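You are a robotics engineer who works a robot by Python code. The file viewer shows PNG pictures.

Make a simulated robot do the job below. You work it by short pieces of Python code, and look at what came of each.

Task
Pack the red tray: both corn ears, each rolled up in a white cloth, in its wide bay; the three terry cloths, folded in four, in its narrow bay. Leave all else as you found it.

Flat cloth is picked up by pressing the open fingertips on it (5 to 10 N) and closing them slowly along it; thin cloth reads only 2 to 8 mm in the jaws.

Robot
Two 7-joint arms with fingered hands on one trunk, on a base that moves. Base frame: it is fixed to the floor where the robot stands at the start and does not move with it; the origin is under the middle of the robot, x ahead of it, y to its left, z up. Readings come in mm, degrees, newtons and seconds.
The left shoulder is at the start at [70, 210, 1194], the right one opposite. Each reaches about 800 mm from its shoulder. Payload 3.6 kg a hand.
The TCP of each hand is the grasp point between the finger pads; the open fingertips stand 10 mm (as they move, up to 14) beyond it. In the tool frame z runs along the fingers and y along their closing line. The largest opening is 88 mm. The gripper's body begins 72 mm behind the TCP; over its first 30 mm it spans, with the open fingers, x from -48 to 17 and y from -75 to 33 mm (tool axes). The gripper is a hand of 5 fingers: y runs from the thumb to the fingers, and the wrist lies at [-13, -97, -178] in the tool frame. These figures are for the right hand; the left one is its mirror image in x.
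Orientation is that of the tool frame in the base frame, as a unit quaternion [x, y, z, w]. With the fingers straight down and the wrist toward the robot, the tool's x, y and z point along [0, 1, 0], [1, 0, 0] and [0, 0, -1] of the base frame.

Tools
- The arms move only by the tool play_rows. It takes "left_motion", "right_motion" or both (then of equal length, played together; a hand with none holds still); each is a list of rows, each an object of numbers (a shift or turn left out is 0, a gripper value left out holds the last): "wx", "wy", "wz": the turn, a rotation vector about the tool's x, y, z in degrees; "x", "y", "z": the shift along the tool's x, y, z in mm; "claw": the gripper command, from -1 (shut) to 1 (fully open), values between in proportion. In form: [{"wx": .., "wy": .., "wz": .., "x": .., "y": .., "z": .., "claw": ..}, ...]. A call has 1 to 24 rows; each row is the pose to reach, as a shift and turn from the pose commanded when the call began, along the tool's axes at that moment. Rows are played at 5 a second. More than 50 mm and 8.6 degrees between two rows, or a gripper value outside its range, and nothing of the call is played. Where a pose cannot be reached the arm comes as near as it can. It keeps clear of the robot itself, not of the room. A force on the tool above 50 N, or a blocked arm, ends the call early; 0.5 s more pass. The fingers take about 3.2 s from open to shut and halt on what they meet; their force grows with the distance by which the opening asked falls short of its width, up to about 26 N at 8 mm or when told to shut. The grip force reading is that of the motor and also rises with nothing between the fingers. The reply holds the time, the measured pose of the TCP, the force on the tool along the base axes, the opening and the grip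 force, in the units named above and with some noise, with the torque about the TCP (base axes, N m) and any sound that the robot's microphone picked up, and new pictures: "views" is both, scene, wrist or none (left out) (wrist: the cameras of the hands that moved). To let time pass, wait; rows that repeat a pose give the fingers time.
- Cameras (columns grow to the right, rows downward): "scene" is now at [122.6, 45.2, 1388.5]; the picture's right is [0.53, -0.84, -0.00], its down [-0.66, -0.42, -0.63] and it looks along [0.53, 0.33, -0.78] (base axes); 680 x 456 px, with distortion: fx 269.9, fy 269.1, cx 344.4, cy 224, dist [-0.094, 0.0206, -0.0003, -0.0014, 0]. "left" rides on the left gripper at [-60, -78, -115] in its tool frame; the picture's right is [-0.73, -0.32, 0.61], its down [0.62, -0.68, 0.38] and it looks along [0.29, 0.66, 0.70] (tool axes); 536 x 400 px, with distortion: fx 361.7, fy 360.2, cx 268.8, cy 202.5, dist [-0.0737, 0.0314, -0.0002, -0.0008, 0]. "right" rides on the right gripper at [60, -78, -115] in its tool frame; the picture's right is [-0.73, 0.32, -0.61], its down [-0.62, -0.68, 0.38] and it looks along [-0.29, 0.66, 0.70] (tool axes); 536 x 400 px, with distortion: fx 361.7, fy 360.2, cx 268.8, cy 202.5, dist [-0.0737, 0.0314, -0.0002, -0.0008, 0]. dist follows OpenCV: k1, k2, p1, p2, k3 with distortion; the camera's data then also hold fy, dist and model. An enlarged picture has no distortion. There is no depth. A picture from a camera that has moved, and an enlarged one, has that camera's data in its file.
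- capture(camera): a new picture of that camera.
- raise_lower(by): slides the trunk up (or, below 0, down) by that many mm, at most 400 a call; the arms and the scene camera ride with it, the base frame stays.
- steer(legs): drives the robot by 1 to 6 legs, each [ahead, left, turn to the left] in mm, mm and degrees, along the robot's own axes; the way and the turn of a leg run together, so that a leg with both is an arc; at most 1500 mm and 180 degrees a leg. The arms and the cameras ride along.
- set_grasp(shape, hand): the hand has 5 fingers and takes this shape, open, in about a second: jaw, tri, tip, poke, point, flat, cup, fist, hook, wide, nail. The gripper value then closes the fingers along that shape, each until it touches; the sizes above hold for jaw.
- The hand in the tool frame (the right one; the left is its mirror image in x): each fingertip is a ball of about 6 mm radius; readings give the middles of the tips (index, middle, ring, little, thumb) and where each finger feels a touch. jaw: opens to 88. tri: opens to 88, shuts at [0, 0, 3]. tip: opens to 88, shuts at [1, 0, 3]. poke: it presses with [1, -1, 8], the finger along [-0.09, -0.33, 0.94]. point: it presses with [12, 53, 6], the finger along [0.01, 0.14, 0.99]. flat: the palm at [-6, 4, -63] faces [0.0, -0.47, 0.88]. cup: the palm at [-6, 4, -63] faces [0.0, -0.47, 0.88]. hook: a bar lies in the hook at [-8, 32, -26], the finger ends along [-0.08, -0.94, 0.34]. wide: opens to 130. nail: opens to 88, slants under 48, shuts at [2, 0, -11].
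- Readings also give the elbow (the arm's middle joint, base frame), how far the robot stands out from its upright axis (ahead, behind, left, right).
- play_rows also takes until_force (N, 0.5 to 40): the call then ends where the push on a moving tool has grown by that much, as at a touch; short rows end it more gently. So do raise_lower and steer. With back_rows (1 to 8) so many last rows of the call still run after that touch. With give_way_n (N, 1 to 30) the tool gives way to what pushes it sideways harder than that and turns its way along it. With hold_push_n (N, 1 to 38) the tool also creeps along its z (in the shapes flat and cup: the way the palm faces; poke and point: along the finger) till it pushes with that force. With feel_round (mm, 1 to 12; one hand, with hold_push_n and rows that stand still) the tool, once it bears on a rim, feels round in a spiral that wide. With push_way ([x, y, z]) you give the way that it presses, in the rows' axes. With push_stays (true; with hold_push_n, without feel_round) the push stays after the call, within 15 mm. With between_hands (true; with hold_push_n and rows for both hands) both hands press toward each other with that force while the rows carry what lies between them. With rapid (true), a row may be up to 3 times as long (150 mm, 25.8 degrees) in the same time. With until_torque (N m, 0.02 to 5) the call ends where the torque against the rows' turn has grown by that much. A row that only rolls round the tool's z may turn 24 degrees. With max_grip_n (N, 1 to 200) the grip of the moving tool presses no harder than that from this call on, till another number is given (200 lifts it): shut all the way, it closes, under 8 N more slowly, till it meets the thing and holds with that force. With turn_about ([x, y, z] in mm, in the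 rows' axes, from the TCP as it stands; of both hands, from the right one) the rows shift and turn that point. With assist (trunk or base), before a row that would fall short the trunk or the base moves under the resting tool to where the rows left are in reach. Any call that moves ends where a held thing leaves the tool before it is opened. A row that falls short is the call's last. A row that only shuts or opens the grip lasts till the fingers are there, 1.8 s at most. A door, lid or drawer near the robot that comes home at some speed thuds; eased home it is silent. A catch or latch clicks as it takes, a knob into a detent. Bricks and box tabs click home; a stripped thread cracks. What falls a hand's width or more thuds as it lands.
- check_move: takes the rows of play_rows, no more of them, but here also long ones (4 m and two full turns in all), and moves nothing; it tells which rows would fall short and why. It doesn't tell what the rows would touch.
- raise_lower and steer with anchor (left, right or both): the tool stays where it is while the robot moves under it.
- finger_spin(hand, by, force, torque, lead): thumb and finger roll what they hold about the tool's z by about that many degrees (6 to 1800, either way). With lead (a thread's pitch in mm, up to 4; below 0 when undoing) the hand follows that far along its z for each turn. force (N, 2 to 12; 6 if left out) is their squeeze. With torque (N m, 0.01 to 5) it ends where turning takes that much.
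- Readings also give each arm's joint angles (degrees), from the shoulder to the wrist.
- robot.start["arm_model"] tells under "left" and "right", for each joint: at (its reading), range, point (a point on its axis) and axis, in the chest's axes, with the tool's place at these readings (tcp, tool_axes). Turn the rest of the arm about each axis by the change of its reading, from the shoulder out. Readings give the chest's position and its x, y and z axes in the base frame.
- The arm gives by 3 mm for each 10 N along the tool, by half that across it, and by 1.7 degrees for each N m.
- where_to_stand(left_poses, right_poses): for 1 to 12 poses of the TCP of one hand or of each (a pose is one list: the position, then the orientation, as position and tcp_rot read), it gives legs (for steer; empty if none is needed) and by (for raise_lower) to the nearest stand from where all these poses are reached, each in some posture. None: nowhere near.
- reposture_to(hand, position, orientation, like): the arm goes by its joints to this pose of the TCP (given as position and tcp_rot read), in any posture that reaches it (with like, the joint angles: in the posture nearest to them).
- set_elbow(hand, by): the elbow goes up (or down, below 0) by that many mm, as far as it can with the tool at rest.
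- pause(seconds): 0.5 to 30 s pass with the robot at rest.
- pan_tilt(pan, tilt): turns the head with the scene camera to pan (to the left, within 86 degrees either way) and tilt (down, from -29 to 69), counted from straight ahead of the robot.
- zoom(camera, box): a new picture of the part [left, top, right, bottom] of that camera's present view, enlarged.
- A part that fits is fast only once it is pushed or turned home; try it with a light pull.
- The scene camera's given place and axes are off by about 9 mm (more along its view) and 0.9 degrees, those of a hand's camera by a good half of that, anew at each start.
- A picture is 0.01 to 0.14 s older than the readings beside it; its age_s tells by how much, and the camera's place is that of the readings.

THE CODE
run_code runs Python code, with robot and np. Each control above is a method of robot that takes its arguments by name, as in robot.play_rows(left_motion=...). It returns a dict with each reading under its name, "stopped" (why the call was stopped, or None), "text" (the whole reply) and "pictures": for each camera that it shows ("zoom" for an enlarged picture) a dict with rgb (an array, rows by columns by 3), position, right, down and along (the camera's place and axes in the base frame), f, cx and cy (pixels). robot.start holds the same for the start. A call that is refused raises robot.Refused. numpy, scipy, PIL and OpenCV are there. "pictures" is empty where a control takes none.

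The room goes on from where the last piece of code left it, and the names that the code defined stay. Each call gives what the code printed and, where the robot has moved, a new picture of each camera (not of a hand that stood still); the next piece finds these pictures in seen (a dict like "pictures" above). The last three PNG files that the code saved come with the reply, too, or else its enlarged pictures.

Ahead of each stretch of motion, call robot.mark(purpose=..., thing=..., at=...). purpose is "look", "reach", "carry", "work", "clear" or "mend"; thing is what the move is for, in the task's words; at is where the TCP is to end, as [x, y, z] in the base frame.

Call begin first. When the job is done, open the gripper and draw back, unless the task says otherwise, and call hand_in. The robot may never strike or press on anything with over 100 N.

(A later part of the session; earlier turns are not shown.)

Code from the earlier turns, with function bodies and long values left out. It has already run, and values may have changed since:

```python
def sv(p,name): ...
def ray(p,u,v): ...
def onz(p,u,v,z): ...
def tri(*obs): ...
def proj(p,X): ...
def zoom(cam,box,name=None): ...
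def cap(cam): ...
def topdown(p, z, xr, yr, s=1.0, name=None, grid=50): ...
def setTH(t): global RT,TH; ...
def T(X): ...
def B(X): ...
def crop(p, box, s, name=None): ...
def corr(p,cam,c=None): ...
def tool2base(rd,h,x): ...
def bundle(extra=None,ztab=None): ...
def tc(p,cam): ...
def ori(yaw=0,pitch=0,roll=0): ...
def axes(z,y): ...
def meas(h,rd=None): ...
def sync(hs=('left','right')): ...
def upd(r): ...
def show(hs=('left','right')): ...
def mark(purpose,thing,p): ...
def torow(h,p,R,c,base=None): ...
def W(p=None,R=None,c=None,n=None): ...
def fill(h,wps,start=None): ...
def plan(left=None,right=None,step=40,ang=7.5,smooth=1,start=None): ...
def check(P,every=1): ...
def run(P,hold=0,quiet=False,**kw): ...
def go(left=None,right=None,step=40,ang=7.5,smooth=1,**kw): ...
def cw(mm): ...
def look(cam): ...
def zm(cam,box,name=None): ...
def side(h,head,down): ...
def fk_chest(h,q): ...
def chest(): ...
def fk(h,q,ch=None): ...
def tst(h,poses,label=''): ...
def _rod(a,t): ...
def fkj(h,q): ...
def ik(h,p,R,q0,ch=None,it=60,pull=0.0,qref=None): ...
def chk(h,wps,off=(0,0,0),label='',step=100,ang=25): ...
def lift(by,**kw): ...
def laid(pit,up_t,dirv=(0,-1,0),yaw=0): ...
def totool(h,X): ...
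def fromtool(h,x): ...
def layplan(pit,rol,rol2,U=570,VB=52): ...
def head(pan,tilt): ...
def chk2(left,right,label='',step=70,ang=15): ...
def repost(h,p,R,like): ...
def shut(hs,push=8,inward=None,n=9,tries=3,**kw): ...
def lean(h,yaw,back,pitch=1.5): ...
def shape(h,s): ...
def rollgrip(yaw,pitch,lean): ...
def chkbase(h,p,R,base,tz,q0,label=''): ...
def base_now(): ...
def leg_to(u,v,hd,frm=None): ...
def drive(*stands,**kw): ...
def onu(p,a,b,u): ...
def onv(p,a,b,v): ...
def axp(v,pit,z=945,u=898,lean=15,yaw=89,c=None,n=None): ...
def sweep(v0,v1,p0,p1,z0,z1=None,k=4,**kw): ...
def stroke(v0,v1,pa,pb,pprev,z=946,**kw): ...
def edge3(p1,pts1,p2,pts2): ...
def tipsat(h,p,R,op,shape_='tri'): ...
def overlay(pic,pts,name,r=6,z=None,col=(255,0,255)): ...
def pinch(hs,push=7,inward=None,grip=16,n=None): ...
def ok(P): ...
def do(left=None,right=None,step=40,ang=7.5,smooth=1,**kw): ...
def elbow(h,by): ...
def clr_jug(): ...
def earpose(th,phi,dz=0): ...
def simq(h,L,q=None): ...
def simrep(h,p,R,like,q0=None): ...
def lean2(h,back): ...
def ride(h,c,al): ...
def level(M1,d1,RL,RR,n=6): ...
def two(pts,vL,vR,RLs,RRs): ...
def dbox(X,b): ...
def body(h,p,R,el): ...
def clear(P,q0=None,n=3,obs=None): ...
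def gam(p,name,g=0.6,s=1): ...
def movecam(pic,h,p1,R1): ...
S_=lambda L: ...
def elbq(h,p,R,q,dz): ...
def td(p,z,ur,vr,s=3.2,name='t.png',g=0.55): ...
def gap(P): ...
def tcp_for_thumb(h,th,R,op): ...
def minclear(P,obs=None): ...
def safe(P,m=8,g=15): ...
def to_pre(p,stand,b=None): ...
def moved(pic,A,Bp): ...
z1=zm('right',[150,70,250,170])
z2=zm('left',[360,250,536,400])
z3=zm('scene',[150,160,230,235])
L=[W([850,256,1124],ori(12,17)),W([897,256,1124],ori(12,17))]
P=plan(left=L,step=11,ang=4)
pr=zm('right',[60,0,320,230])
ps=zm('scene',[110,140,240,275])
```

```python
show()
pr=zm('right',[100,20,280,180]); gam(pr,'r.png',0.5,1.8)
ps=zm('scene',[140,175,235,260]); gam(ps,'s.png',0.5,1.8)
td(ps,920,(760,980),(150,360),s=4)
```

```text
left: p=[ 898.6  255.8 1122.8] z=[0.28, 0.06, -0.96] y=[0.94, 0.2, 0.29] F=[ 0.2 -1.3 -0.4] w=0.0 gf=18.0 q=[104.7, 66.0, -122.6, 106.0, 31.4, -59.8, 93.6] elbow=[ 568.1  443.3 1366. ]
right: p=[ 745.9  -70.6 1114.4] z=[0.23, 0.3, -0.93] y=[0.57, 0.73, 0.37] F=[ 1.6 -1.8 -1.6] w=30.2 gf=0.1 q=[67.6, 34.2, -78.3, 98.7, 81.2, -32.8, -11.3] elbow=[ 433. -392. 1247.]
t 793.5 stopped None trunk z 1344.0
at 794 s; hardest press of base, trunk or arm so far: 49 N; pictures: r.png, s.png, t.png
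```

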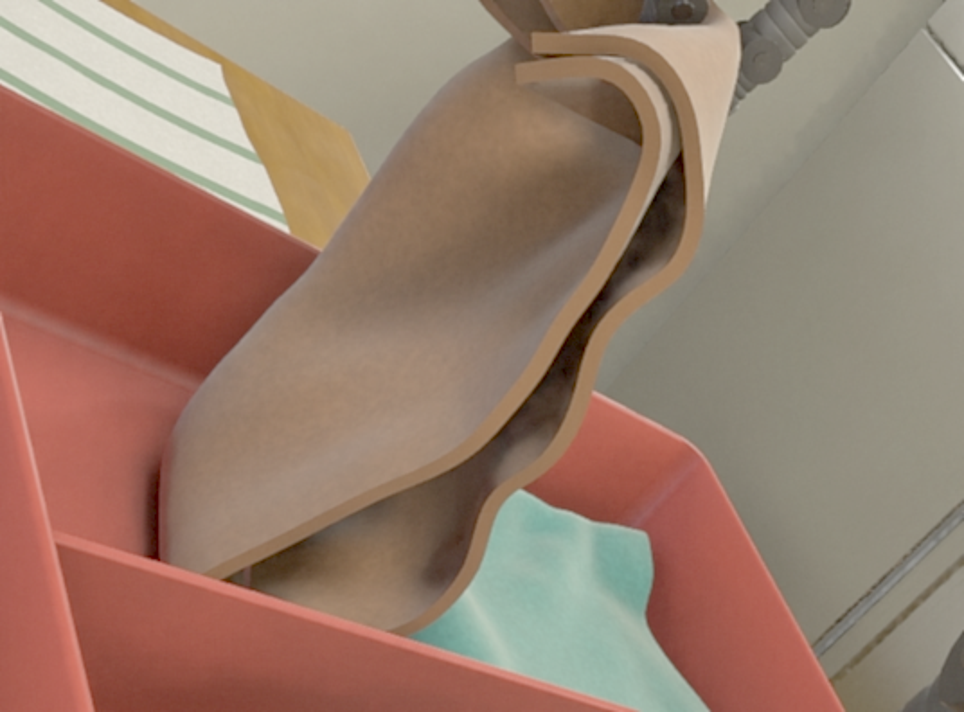

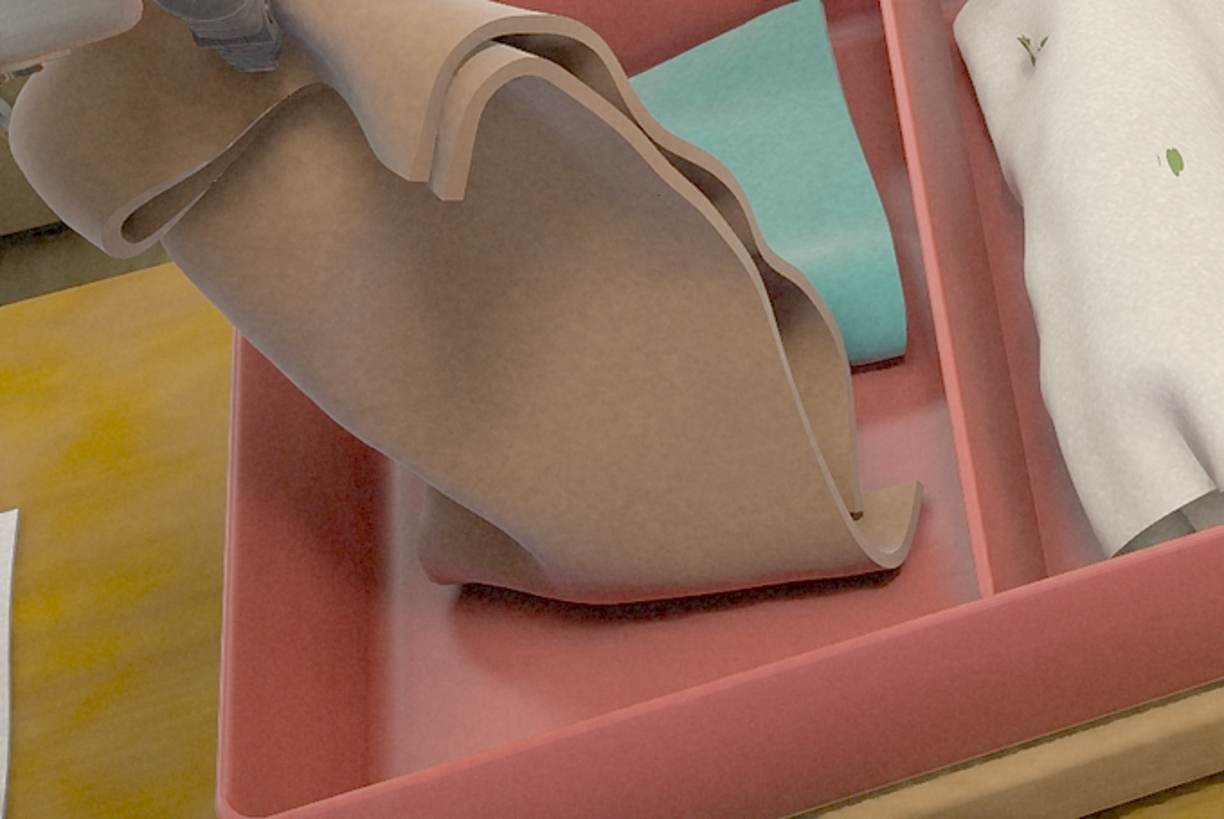

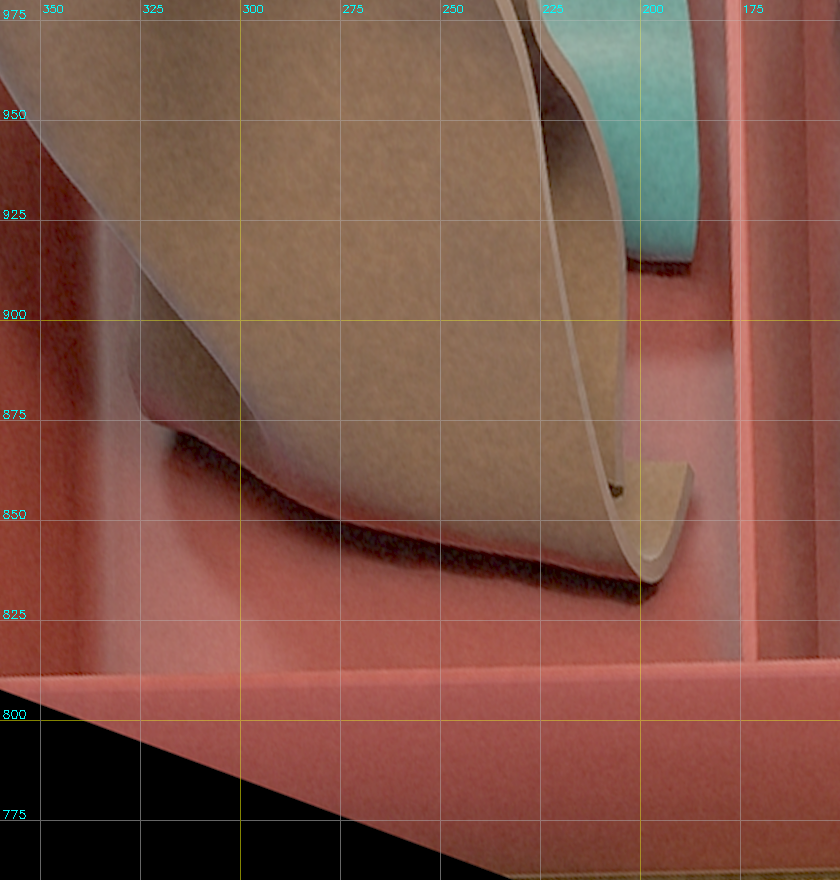

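```python
mark('mend','brown terry cloth',[925,256,1112])
L=[W([888,256,1160],ori(18,19)),W([905,256,1197],ori(25,21)),W([1015,254,1197],ori(30,22)),W([1015,254,1192],ori(30,22),n=3)]
P=plan(left=L,step=18,ang=4)
safe(P); print([s[0].round(0) for s in simq('left',P['left'])][::4])
run(P,hold=4)
pr=zm('right',[120,20,340,220]); gam(pr,'r.png',0.5,1.6)
ps=zm('scene',[110,90,240,245]); gam(ps,'s.png',0.55,1.5)
```

```text
left [(('palm', 'trayF'), 206), (('knuck', 'trayL'), 210), (('palm', 'trayL'), 216)]
gap (226, 'cam', 'knuck')
[array([ 106.,   66., -122.,  108.,   32.,  -65.,   95.]), array([ 110.,   60., -119.,  103.,   37.,  -76.,   97.]), array([ 106.,   50., -118.,   83.,   41.,  -69.,   94.]), array([ 103.,   44., -117.,   71.,   43.,  -66.,   92.])]
left_mean force: [1.04, -1.11, -0.02] / right_mean force: [2.05, -0.93, -1.68] / left joints allow a turn about the tool's z of: [50.0, -50.0] / hardest press of base, trunk or arm so far: 49 N / stops so far: 1
left: p=[1016.4  253.9 1191.1] z=[0.32, 0.19, -0.93] y=[0.8, 0.46, 0.38] F=[ 0.7 -1.5  0.1] w=0.0 gf=18.0 q=[102.5, 44.1, -116.6, 71.2, 42.6, -65.8, 91.7] elbow=[ 632.6  346.5 1383. ]
t 797.7 stopped None trunk z 1344.1
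at 799 s; hardest press of base, trunk or arm so far: 49 N; pictures: scene, left, r.png, s.png
```

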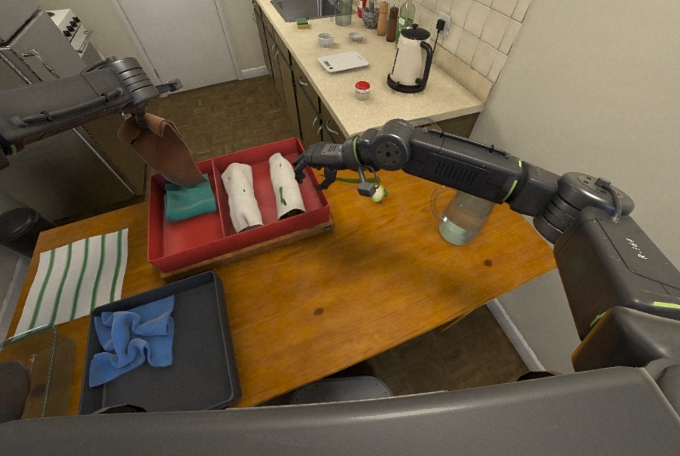

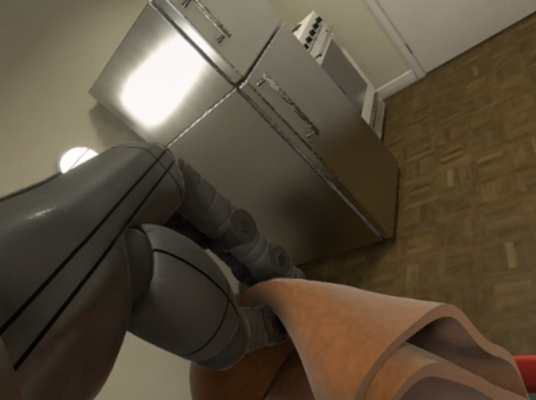

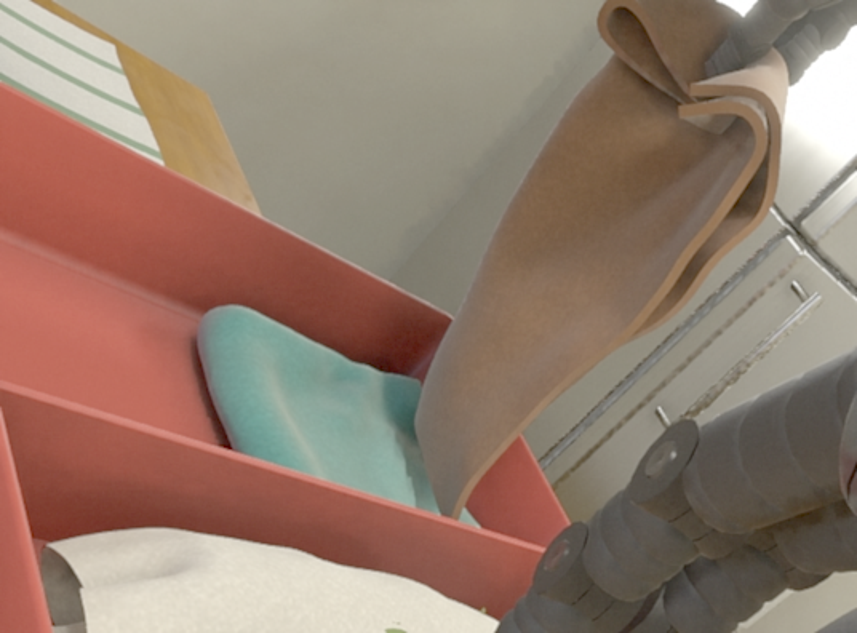

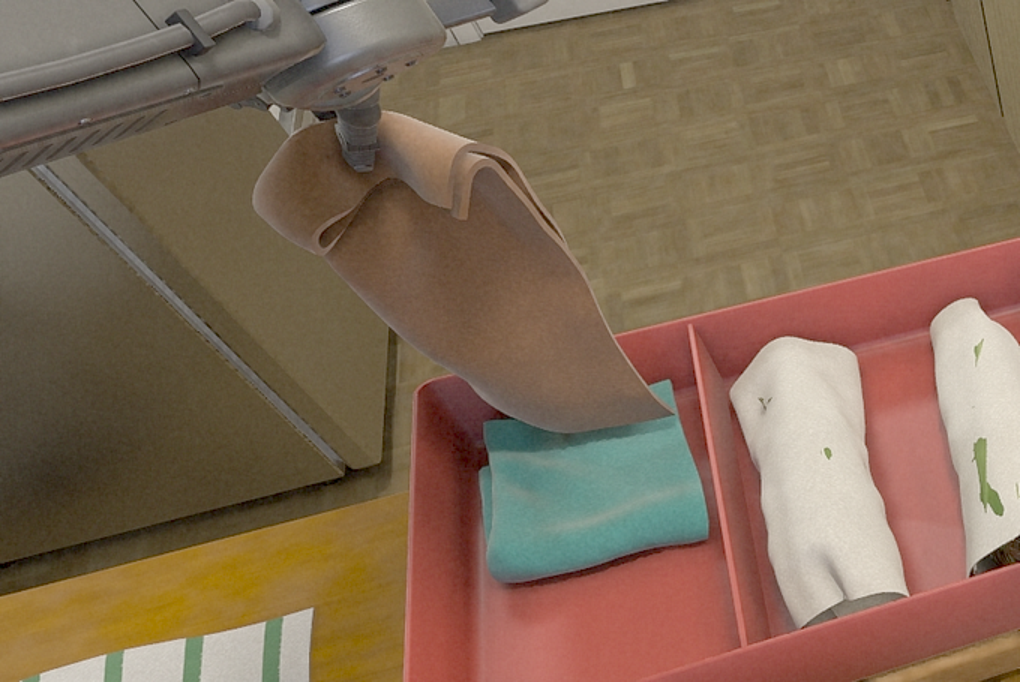

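```python
L=[W([1002,254,1172],ori(30,22)),W([975,254,1146],ori(28,21)),W([935,255,1120],ori(22,20)),W([880,255,1104],ori(16,19))]
P=plan(left=L,step=13,ang=4)
safe(P)
mark('work','brown terry cloth',[892,255,955])
run(P,hold=2)
pr=zm('right',[100,20,320,220]); gam(pr,'r.png',0.5,1.6)
ps=zm('scene',[110,130,240,265]); gam(ps,'s.png',0.55,1.6)
pl=look('left'); gam(pl,'l.png',0.55,1.4)
```

```text
left [(('palm', 'trayF'), 167), (('knuck', 'trayL'), 175), (('knuck', 'trayF'), 177)]
gap (217, 'cam', 'knuck')
left_mean force: [1.03, -1.29, 0.13] / right_mean force: [2.4, -1.48, -1.62] / left joints allow a turn about the tool's z of: [50.0, -80.0] / hardest press of base, trunk or arm so far: 49 N / stops so far: 1
left: p=[ 881.5  255.2 1102.9] z=[0.31, 0.09, -0.95] y=[0.91, 0.26, 0.32] F=[ 1.1 -1.3  0.2] w=0.0 gf=17.9 q=[101.4, 65.6, -123.5, 109.5, 24.9, -65.6, 102.7] elbow=[ 570.8  441.5 1359. ]
t 802.8 stopped None trunk z 1344.9
at 803 s; hardest press of base, trunk or arm so far: 49 N; pictures: scene, left, r.png, s.png, l.png
```

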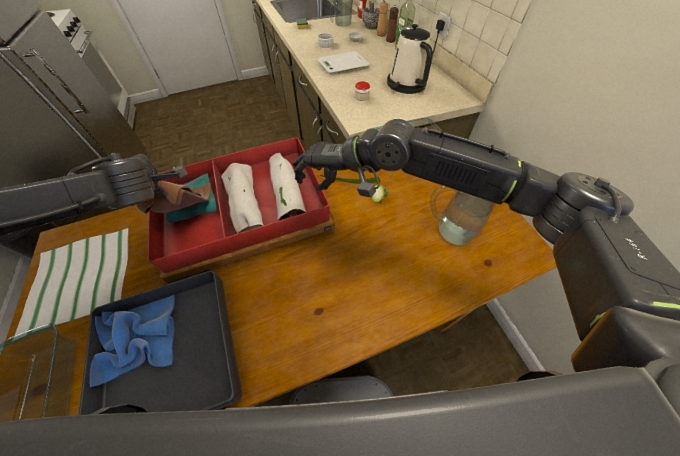

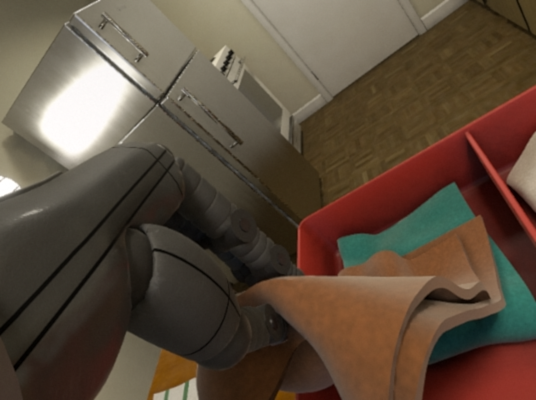

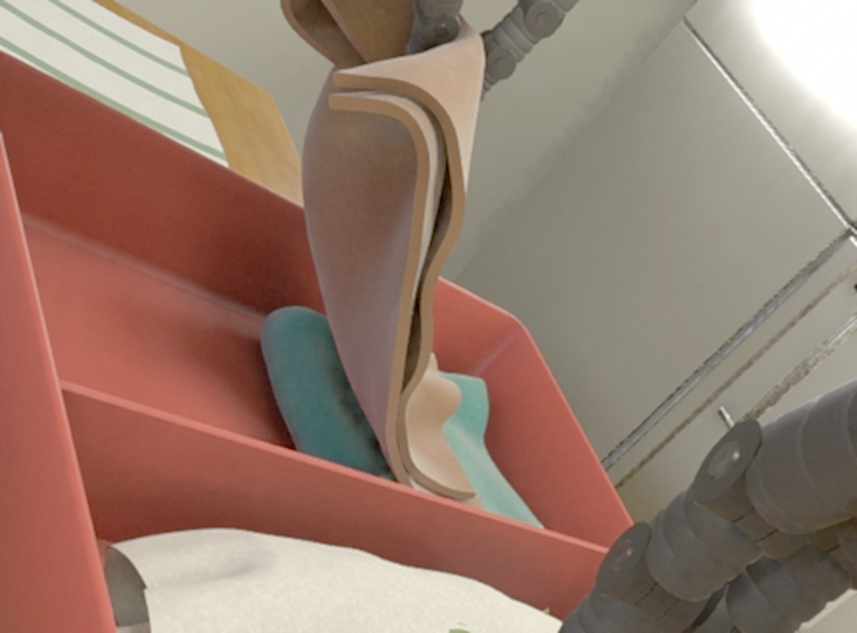

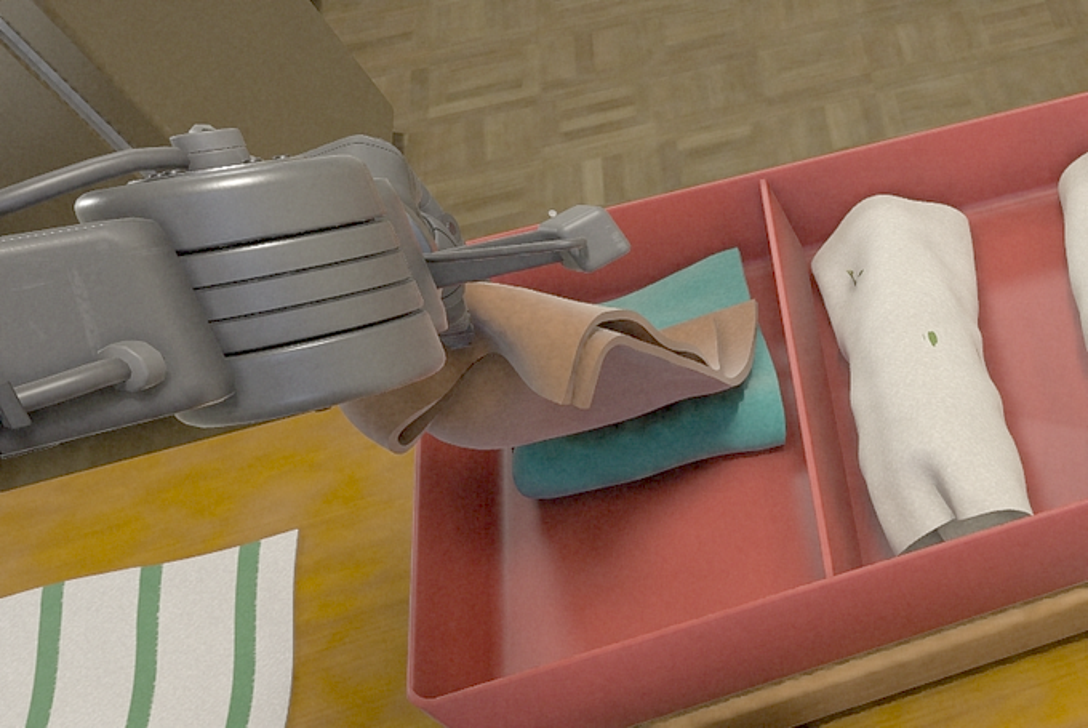

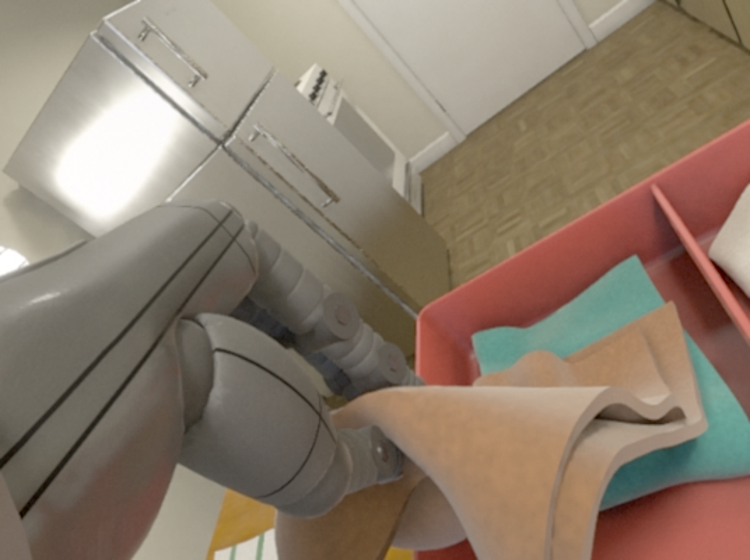

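```python
print(tri((ps,755/1.6,300/1.6),(pl,672/1.4,303/1.4)))
L=[W([840,255,1092],ori(12,18)),W([803,255,1076],ori(8,17))]
P=plan(left=L,step=11,ang=4)
safe(P)
run(P,hold=2)
pr=zm('right',[70,0,290,200]); gam(pr,'r.png',0.5,1.6)
ps=zm('scene',[110,150,240,285]); gam(ps,'s.png',0.55,1.6)
pl=look('left'); gam(pl,'l.png',0.55,1.4)
```

```text
(array([1013.6,  187.8,  938.9]), [0.5, 0.5])
left [(('palm', 'trayF'), 138), (('knuck', 'trayF'), 138), (('knuck', 'trayL'), 148)]
gap (218, 'cam', 'knuck')
left_mean force: [1.1, -1.46, 0.15] / right_mean force: [2.31, -1.49, -1.54] / left joints allow a turn about the tool's z of: [50.0, -20.0] / hardest press of base, trunk or arm so far: 49 N / stops so far: 1
left: p=[ 804.6  255.3 1074.8] z=[0.29, 0.04, -0.96] y=[0.95, 0.13, 0.29] F=[ 0.6 -1.7  0.2] w=0.0 gf=18.1 q=[96.5, 76.9, -123.3, 124.6, 15.3, -64.6, 101.0] elbow=[ 524.4  480.3 1338. ]
t 805.0 stopped None trunk z 1343.2
at 805 s; hardest press of base, trunk or arm so far: 49 N; pictures: scene, left, r.png, s.png, l.png
```

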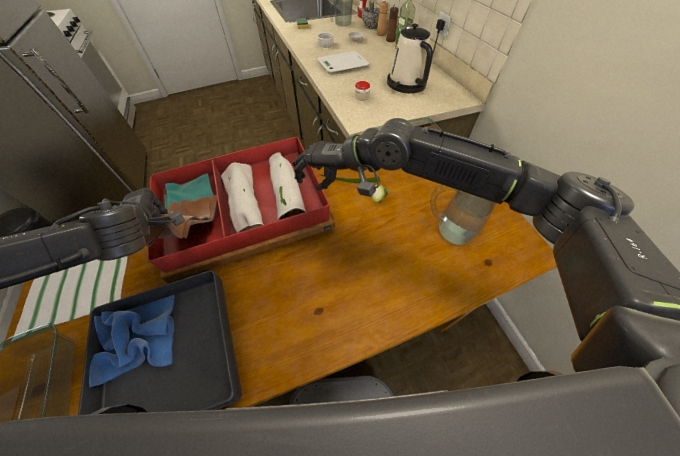

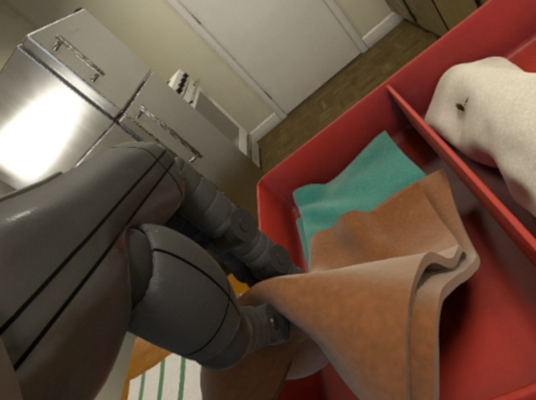

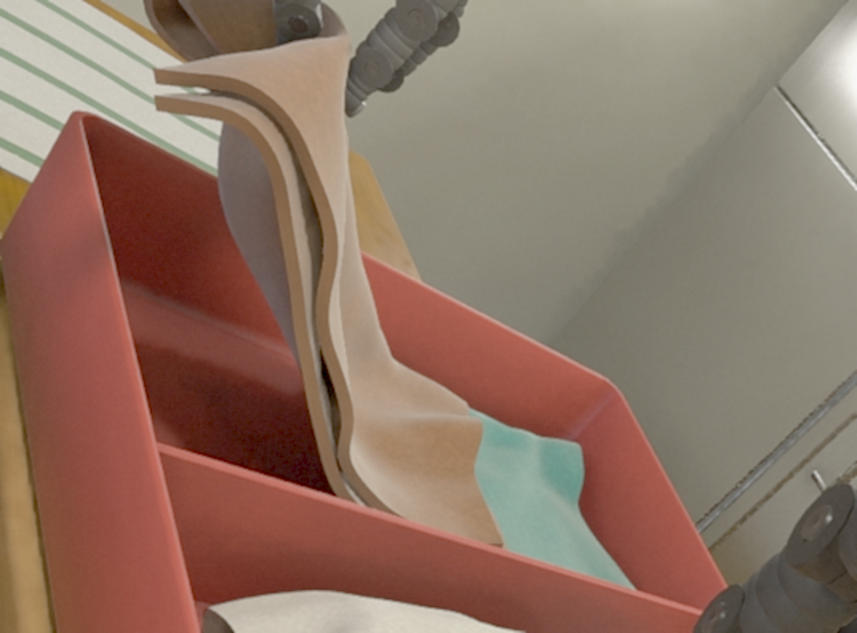

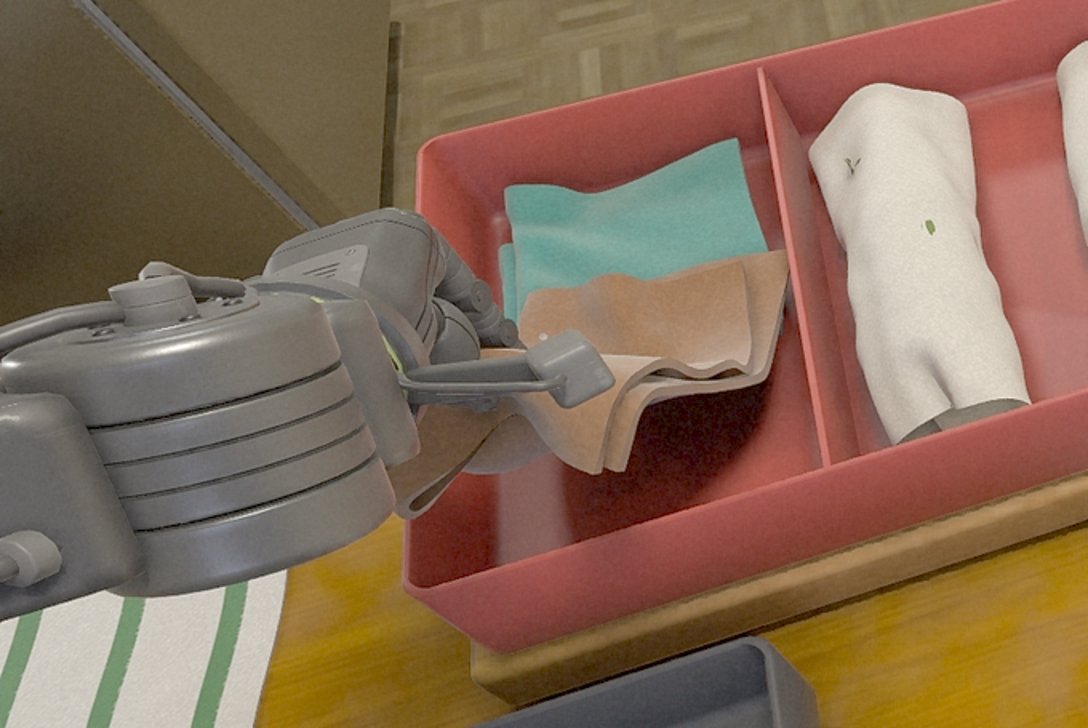

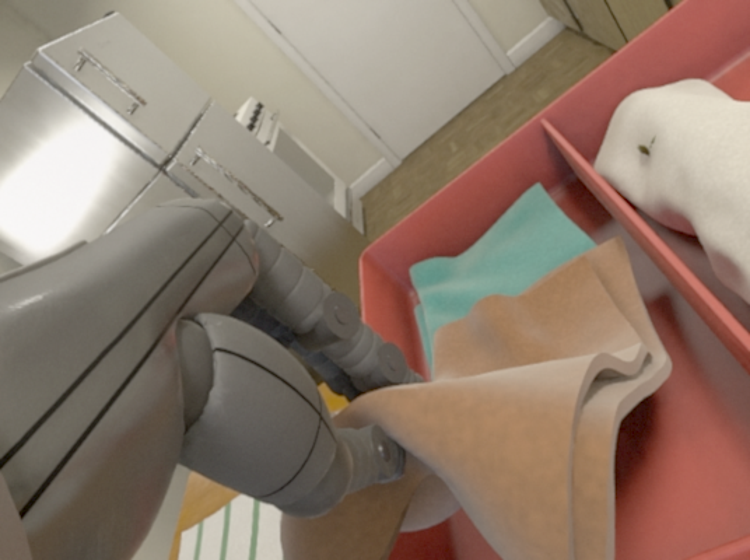

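```python
print('low corner',tri((ps,786/1.6,251/1.6),(pl,621/1.4,238/1.4)))
print('top corner',tri((ps,742/1.6,261/1.6),(pl,592/1.4,262/1.4)))
print('spine',tri((ps,530/1.6,293/1.6),(pl,438/1.4,322/1.4)))
print('bend',tri((ps,764/1.6,382/1.6),(pl,668/1.4,372/1.4)))
print('bump',tri((ps,618/1.6,275/1.6),(pl,495/1.4,296/1.4)))
```

```text
low corner (array([949.5, 171.2, 945.9]), [0.2, 0.2])
top corner (array([941.4, 192.4, 952.1]), [2.1, 2.1])
spine (array([ 907.7,  274.9, 1002.9]), [2.3, 2.3])
bend (array([849.7, 188.2, 955.7]), [1.7, 1.7])
bump (array([928.5, 245.7, 979.4]), [0.4, 0.4])
at 805 s; hardest press of base, trunk or arm so far: 49 N; pictures: none, as the robot has not moved
```

```python
L=[W([772,262,1074],ori(6,17)),W([774,262,1058],ori(5,16)),W([786,261,1036],ori(4,14))]
P=plan(left=L,step=9,ang=4)
safe(P); print([s[0].round(0) for s in simq('left',P['left'])][::4])
run(P,hold=2)
pr=zm('right',[40,0,260,200]); gam(pr,'r.png',0.5,1.6)
ps=zm('scene',[110,150,240,285]); gam(ps,'s.png',0.55,1.6)
pl=look('left'); gam(pl,'l.png',0.55,1.4)
```

```text
left [(('knuck', 'trayF'), 98), (('palm', 'trayF'), 102), (('knuck', 'trayL'), 109)]
gap (241, 'cam', 'palm')
[array([  96.,   78., -124.,  126.,   15.,  -65.,  101.]), array([  95.,   82., -125.,  129.,   11.,  -63.,  100.]), array([  93.,   78., -126.,  123.,   11.,  -58.,  102.])]
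left_mean force: [0.67, -0.99, 0.26] / right_mean force: [2.28, -1.5, -1.49] / left joints allow a turn about the tool's z of: [40.0, -30.0] / hardest press of base, trunk or arm so far: 49 N / stops so far: 1
left: p=[ 787.5  261.8 1035.1] z=[0.24, 0.01, -0.97] y=[0.97, 0.07, 0.24] F=[ 0. -1.  1.] w=0.0 gf=17.9 q=[91.1, 78.4, -124.4, 123.1, 10.9, -57.9, 101.6] elbow=[ 517.5  485.3 1329. ]
t 807.3 stopped None trunk z 1343.2
at 807 s; hardest press of base, trunk or arm so far: 49 N; pictures: scene, left, r.png, s.png, l.png
```

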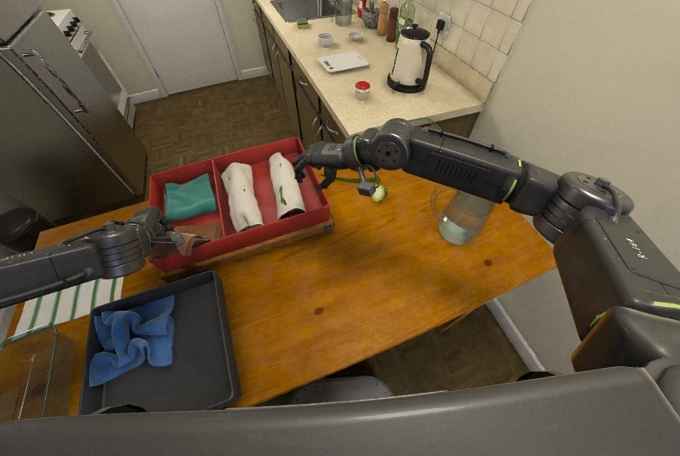

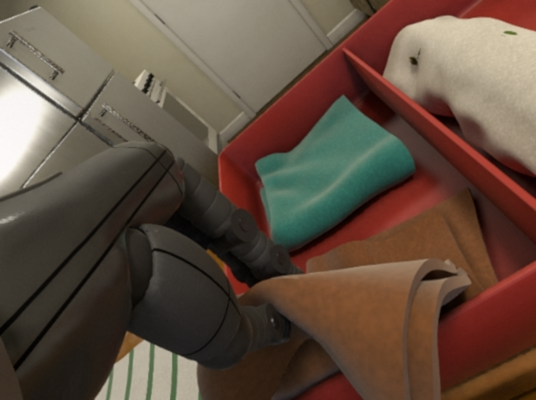

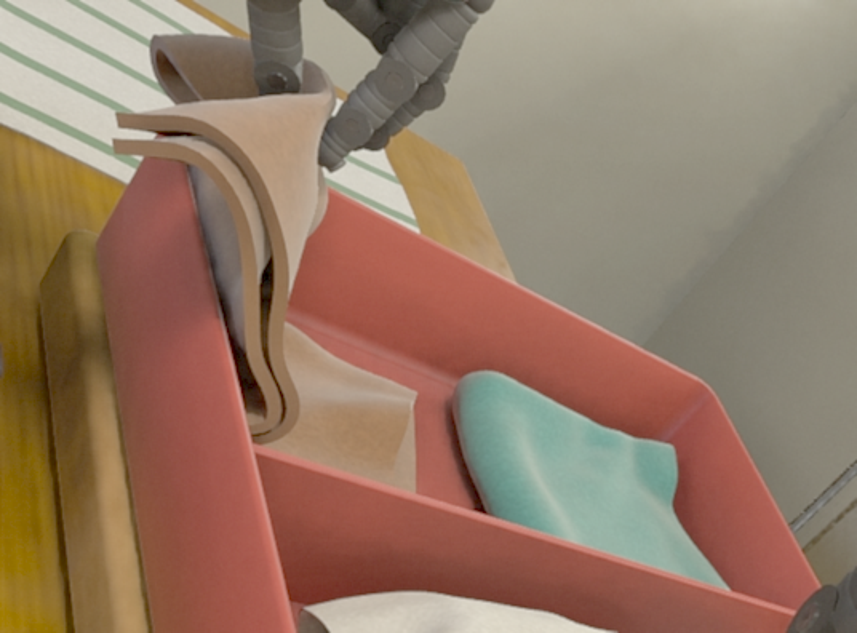

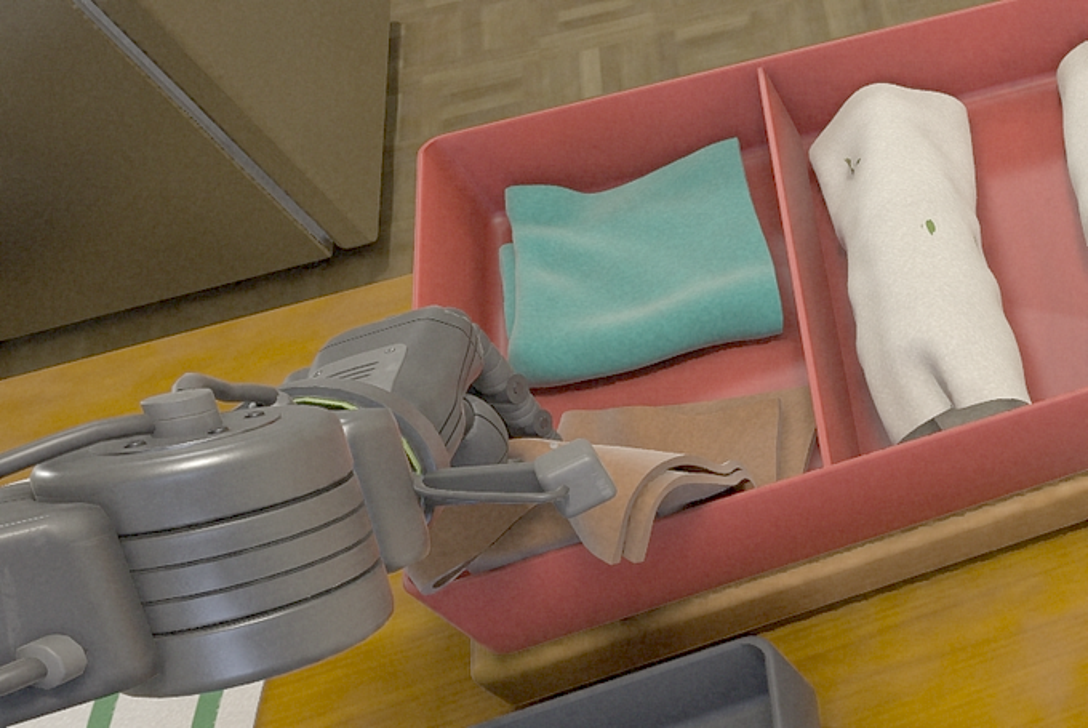

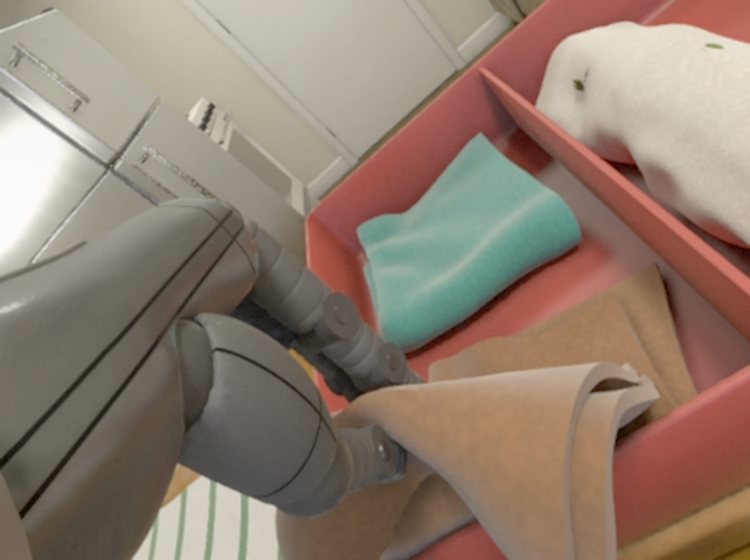

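```python
mark('mend','brown terry cloth',[940,264,1190])
L=[W([815,262,1090],ori(10,17)),W([850,263,1160],ori(18,20)),W([880,264,1199],ori(25,21)),W([941,264,1198],ori(29,22)),W([941,264,1191],ori(29,22),n=3)]
P=plan(left=L,step=18,ang=4)
safe(P); print([s[0].round(0) for s in simq('left',P['left'])][::4])
run(P,hold=4,quiet=True)
mark('work','brown terry cloth',[885,262,955])
L=[W([930,264,1170],ori(29,22)),W([912,264,1144],ori(27,21)),W([892,264,1116],ori(24,20)),W([870,263,1090],ori(20,19))]
P=plan(left=L,step=11,ang=4)
safe(P)
run(P,hold=2)
pr=zm('right',[70,0,290,200]); gam(pr,'r.png',0.5,1.6)
ps=zm('scene',[110,150,240,285]); gam(ps,'s.png',0.55,1.6)
pl=look('left'); gam(pl,'l.png',0.55,1.4)
```

```text
left [(('knuck', 'trayF'), 114), (('palm', 'trayF'), 116), (('knuck', 'trayL'), 124)]
gap (229, 'cam', 'knuck')
[array([  93.,   78., -123.,  123.,   14.,  -60.,  100.]), array([ 100.,   76., -118.,  122.,   23.,  -69.,   97.]), array([ 105.,   70., -114.,  117.,   31.,  -78.,   95.]), array([ 105.,   60., -112.,  101.,   36.,  -78.,   95.]), array([ 103.,   57., -112.,   96.,   36.,  -77.,   96.])]
left_mean force: [1.14, -0.84, -0.1] / right_mean force: [2.32, -1.5, -1.61] / left joints allow a turn about the tool's z of: [140.0, -40.0] / hardest press of base, trunk or arm so far: 49 N / stops so far: 1
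left [(('palm', 'trayF'), 151), (('knuck', 'trayF'), 160), (('knuck', 'trayL'), 160)]
gap (217, 'cam', 'knuck')
left_mean force: [1.1, -1.18, 0.16] / right_mean force: [2.32, -1.48, -1.42] / left joints allow a turn about the tool's z of: [60.0, -60.0] / hardest press of base, trunk or arm so far: 49 N / stops so far: 1
left: p=[ 871.1  263.1 1088.9] z=[0.3, 0.11, -0.95] y=[0.89, 0.32, 0.32] F=[ 0.8 -1.5  0.3] w=0.0 gf=17.9 q=[91.9, 67.2, -114.1, 110.6, 22.6, -71.0, 103.2] elbow=[ 566.   447.  1336.1]
t 815.1 stopped None trunk z 1343.0
at 815 s; hardest press of base, trunk or arm so far: 49 N; pictures: scene, left, r.png, s.png, l.png
```

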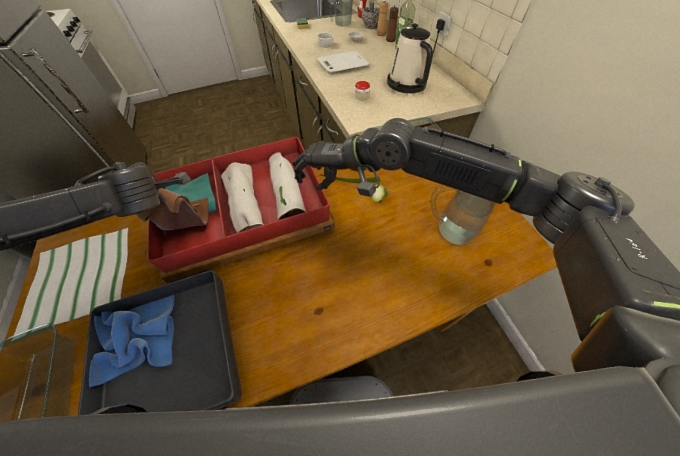

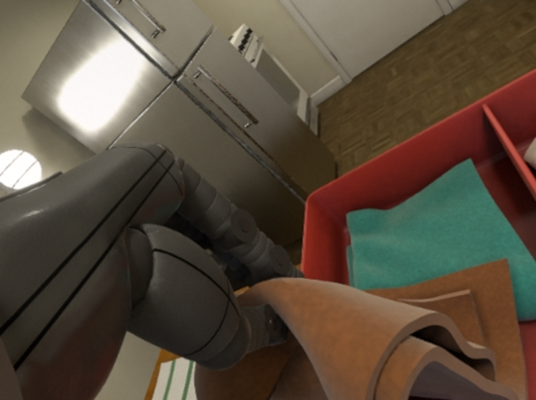

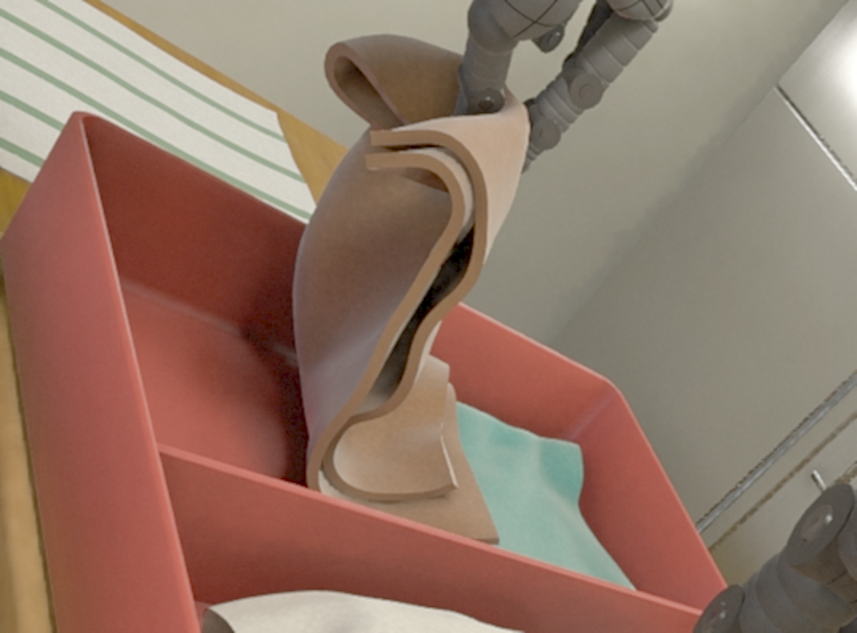

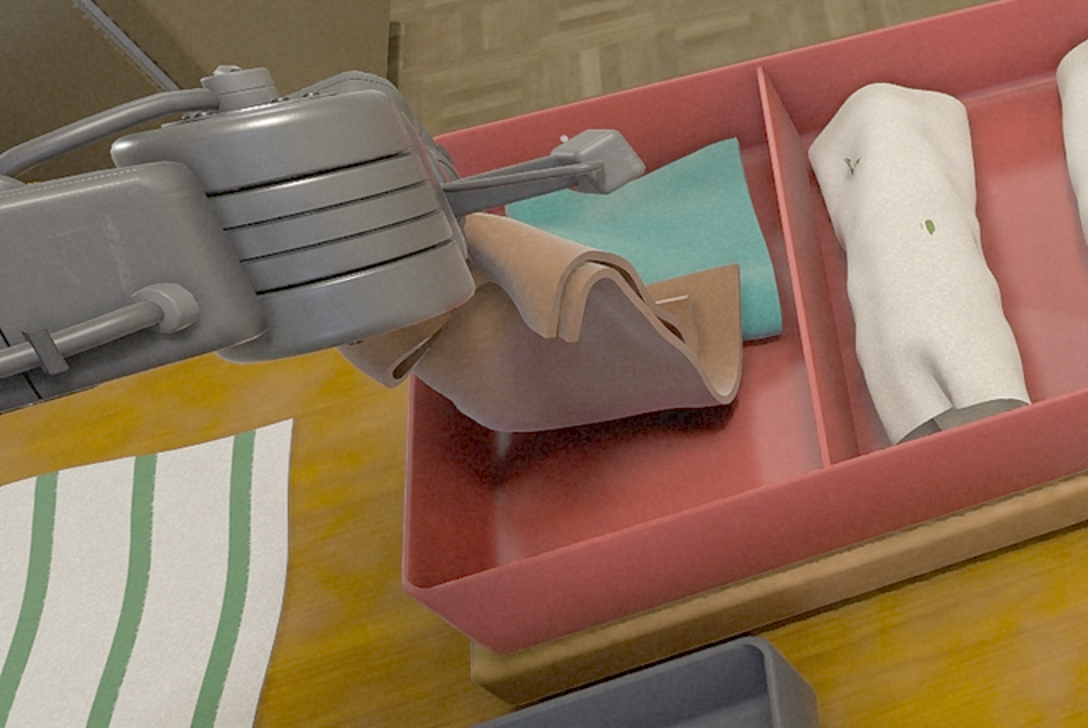

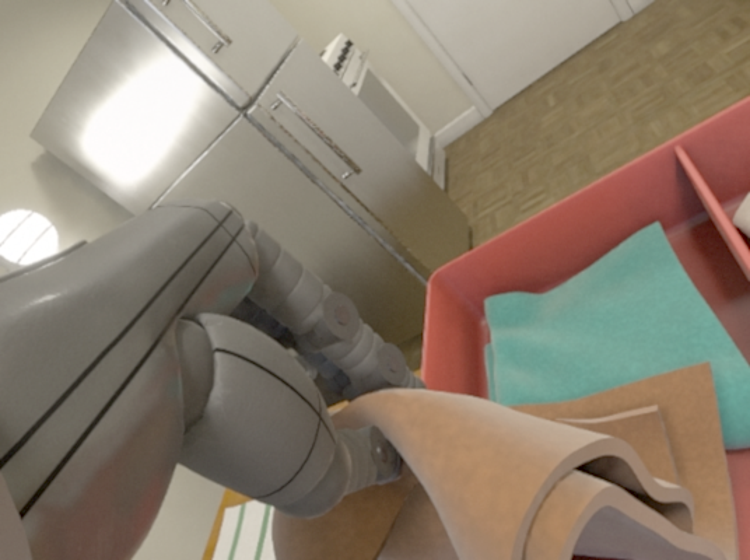

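```python
print('low corner',tri((ps,738/1.6,264/1.6),(pl,709/1.4,363/1.4)))
print('top corner',tri((ps,688/1.6,296/1.6),(pl,657/1.4,407/1.4)))
L=[W([842,261,1072],ori(15,18)),W([815,259,1052],ori(10,16)),W([796,258,1030],ori(5,14))]
P=plan(left=L,step=9,ang=4)
safe(P)
run(P,hold=2)
pr=zm('right',[40,0,260,200]); gam(pr,'r.png',0.5,1.6)
ps=zm('scene',[110,150,240,285]); gam(ps,'s.png',0.55,1.6)
pl=look('left'); gam(pl,'l.png',0.55,1.4)
```

```text
low corner (array([940.1, 194.5, 954.7]), [0.2, 0.2])
top corner (array([925.2, 221.4, 955.4]), [0.1, 0.1])
left [(('knuck', 'trayF'), 92), (('palm', 'trayF'), 95), (('knuck', 'trayL'), 105)]
gap (219, 'cam', 'knuck')
left_mean force: [0.57, -1.05, -0.03] / right_mean force: [2.38, -1.45, -1.5] / left joints allow a turn about the tool's z of: [40.0, -30.0] / hardest press of base, trunk or arm so far: 49 N / stops so far: 1
left: p=[ 797.4  258.6 1029.5] z=[0.24, 0.02, -0.97] y=[0.97, 0.08, 0.24] F=[ 0.7 -1.   0.1] w=0.0 gf=17.9 q=[86.8, 76.2, -120.1, 120.5, 11.5, -58.7, 102.0] elbow=[ 527.1  478.6 1324. ]
t 817.7 stopped None trunk z 1343.5
at 818 s; hardest press of base, trunk or arm so far: 49 N; pictures: scene, left, r.png, s.png, l.png
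```

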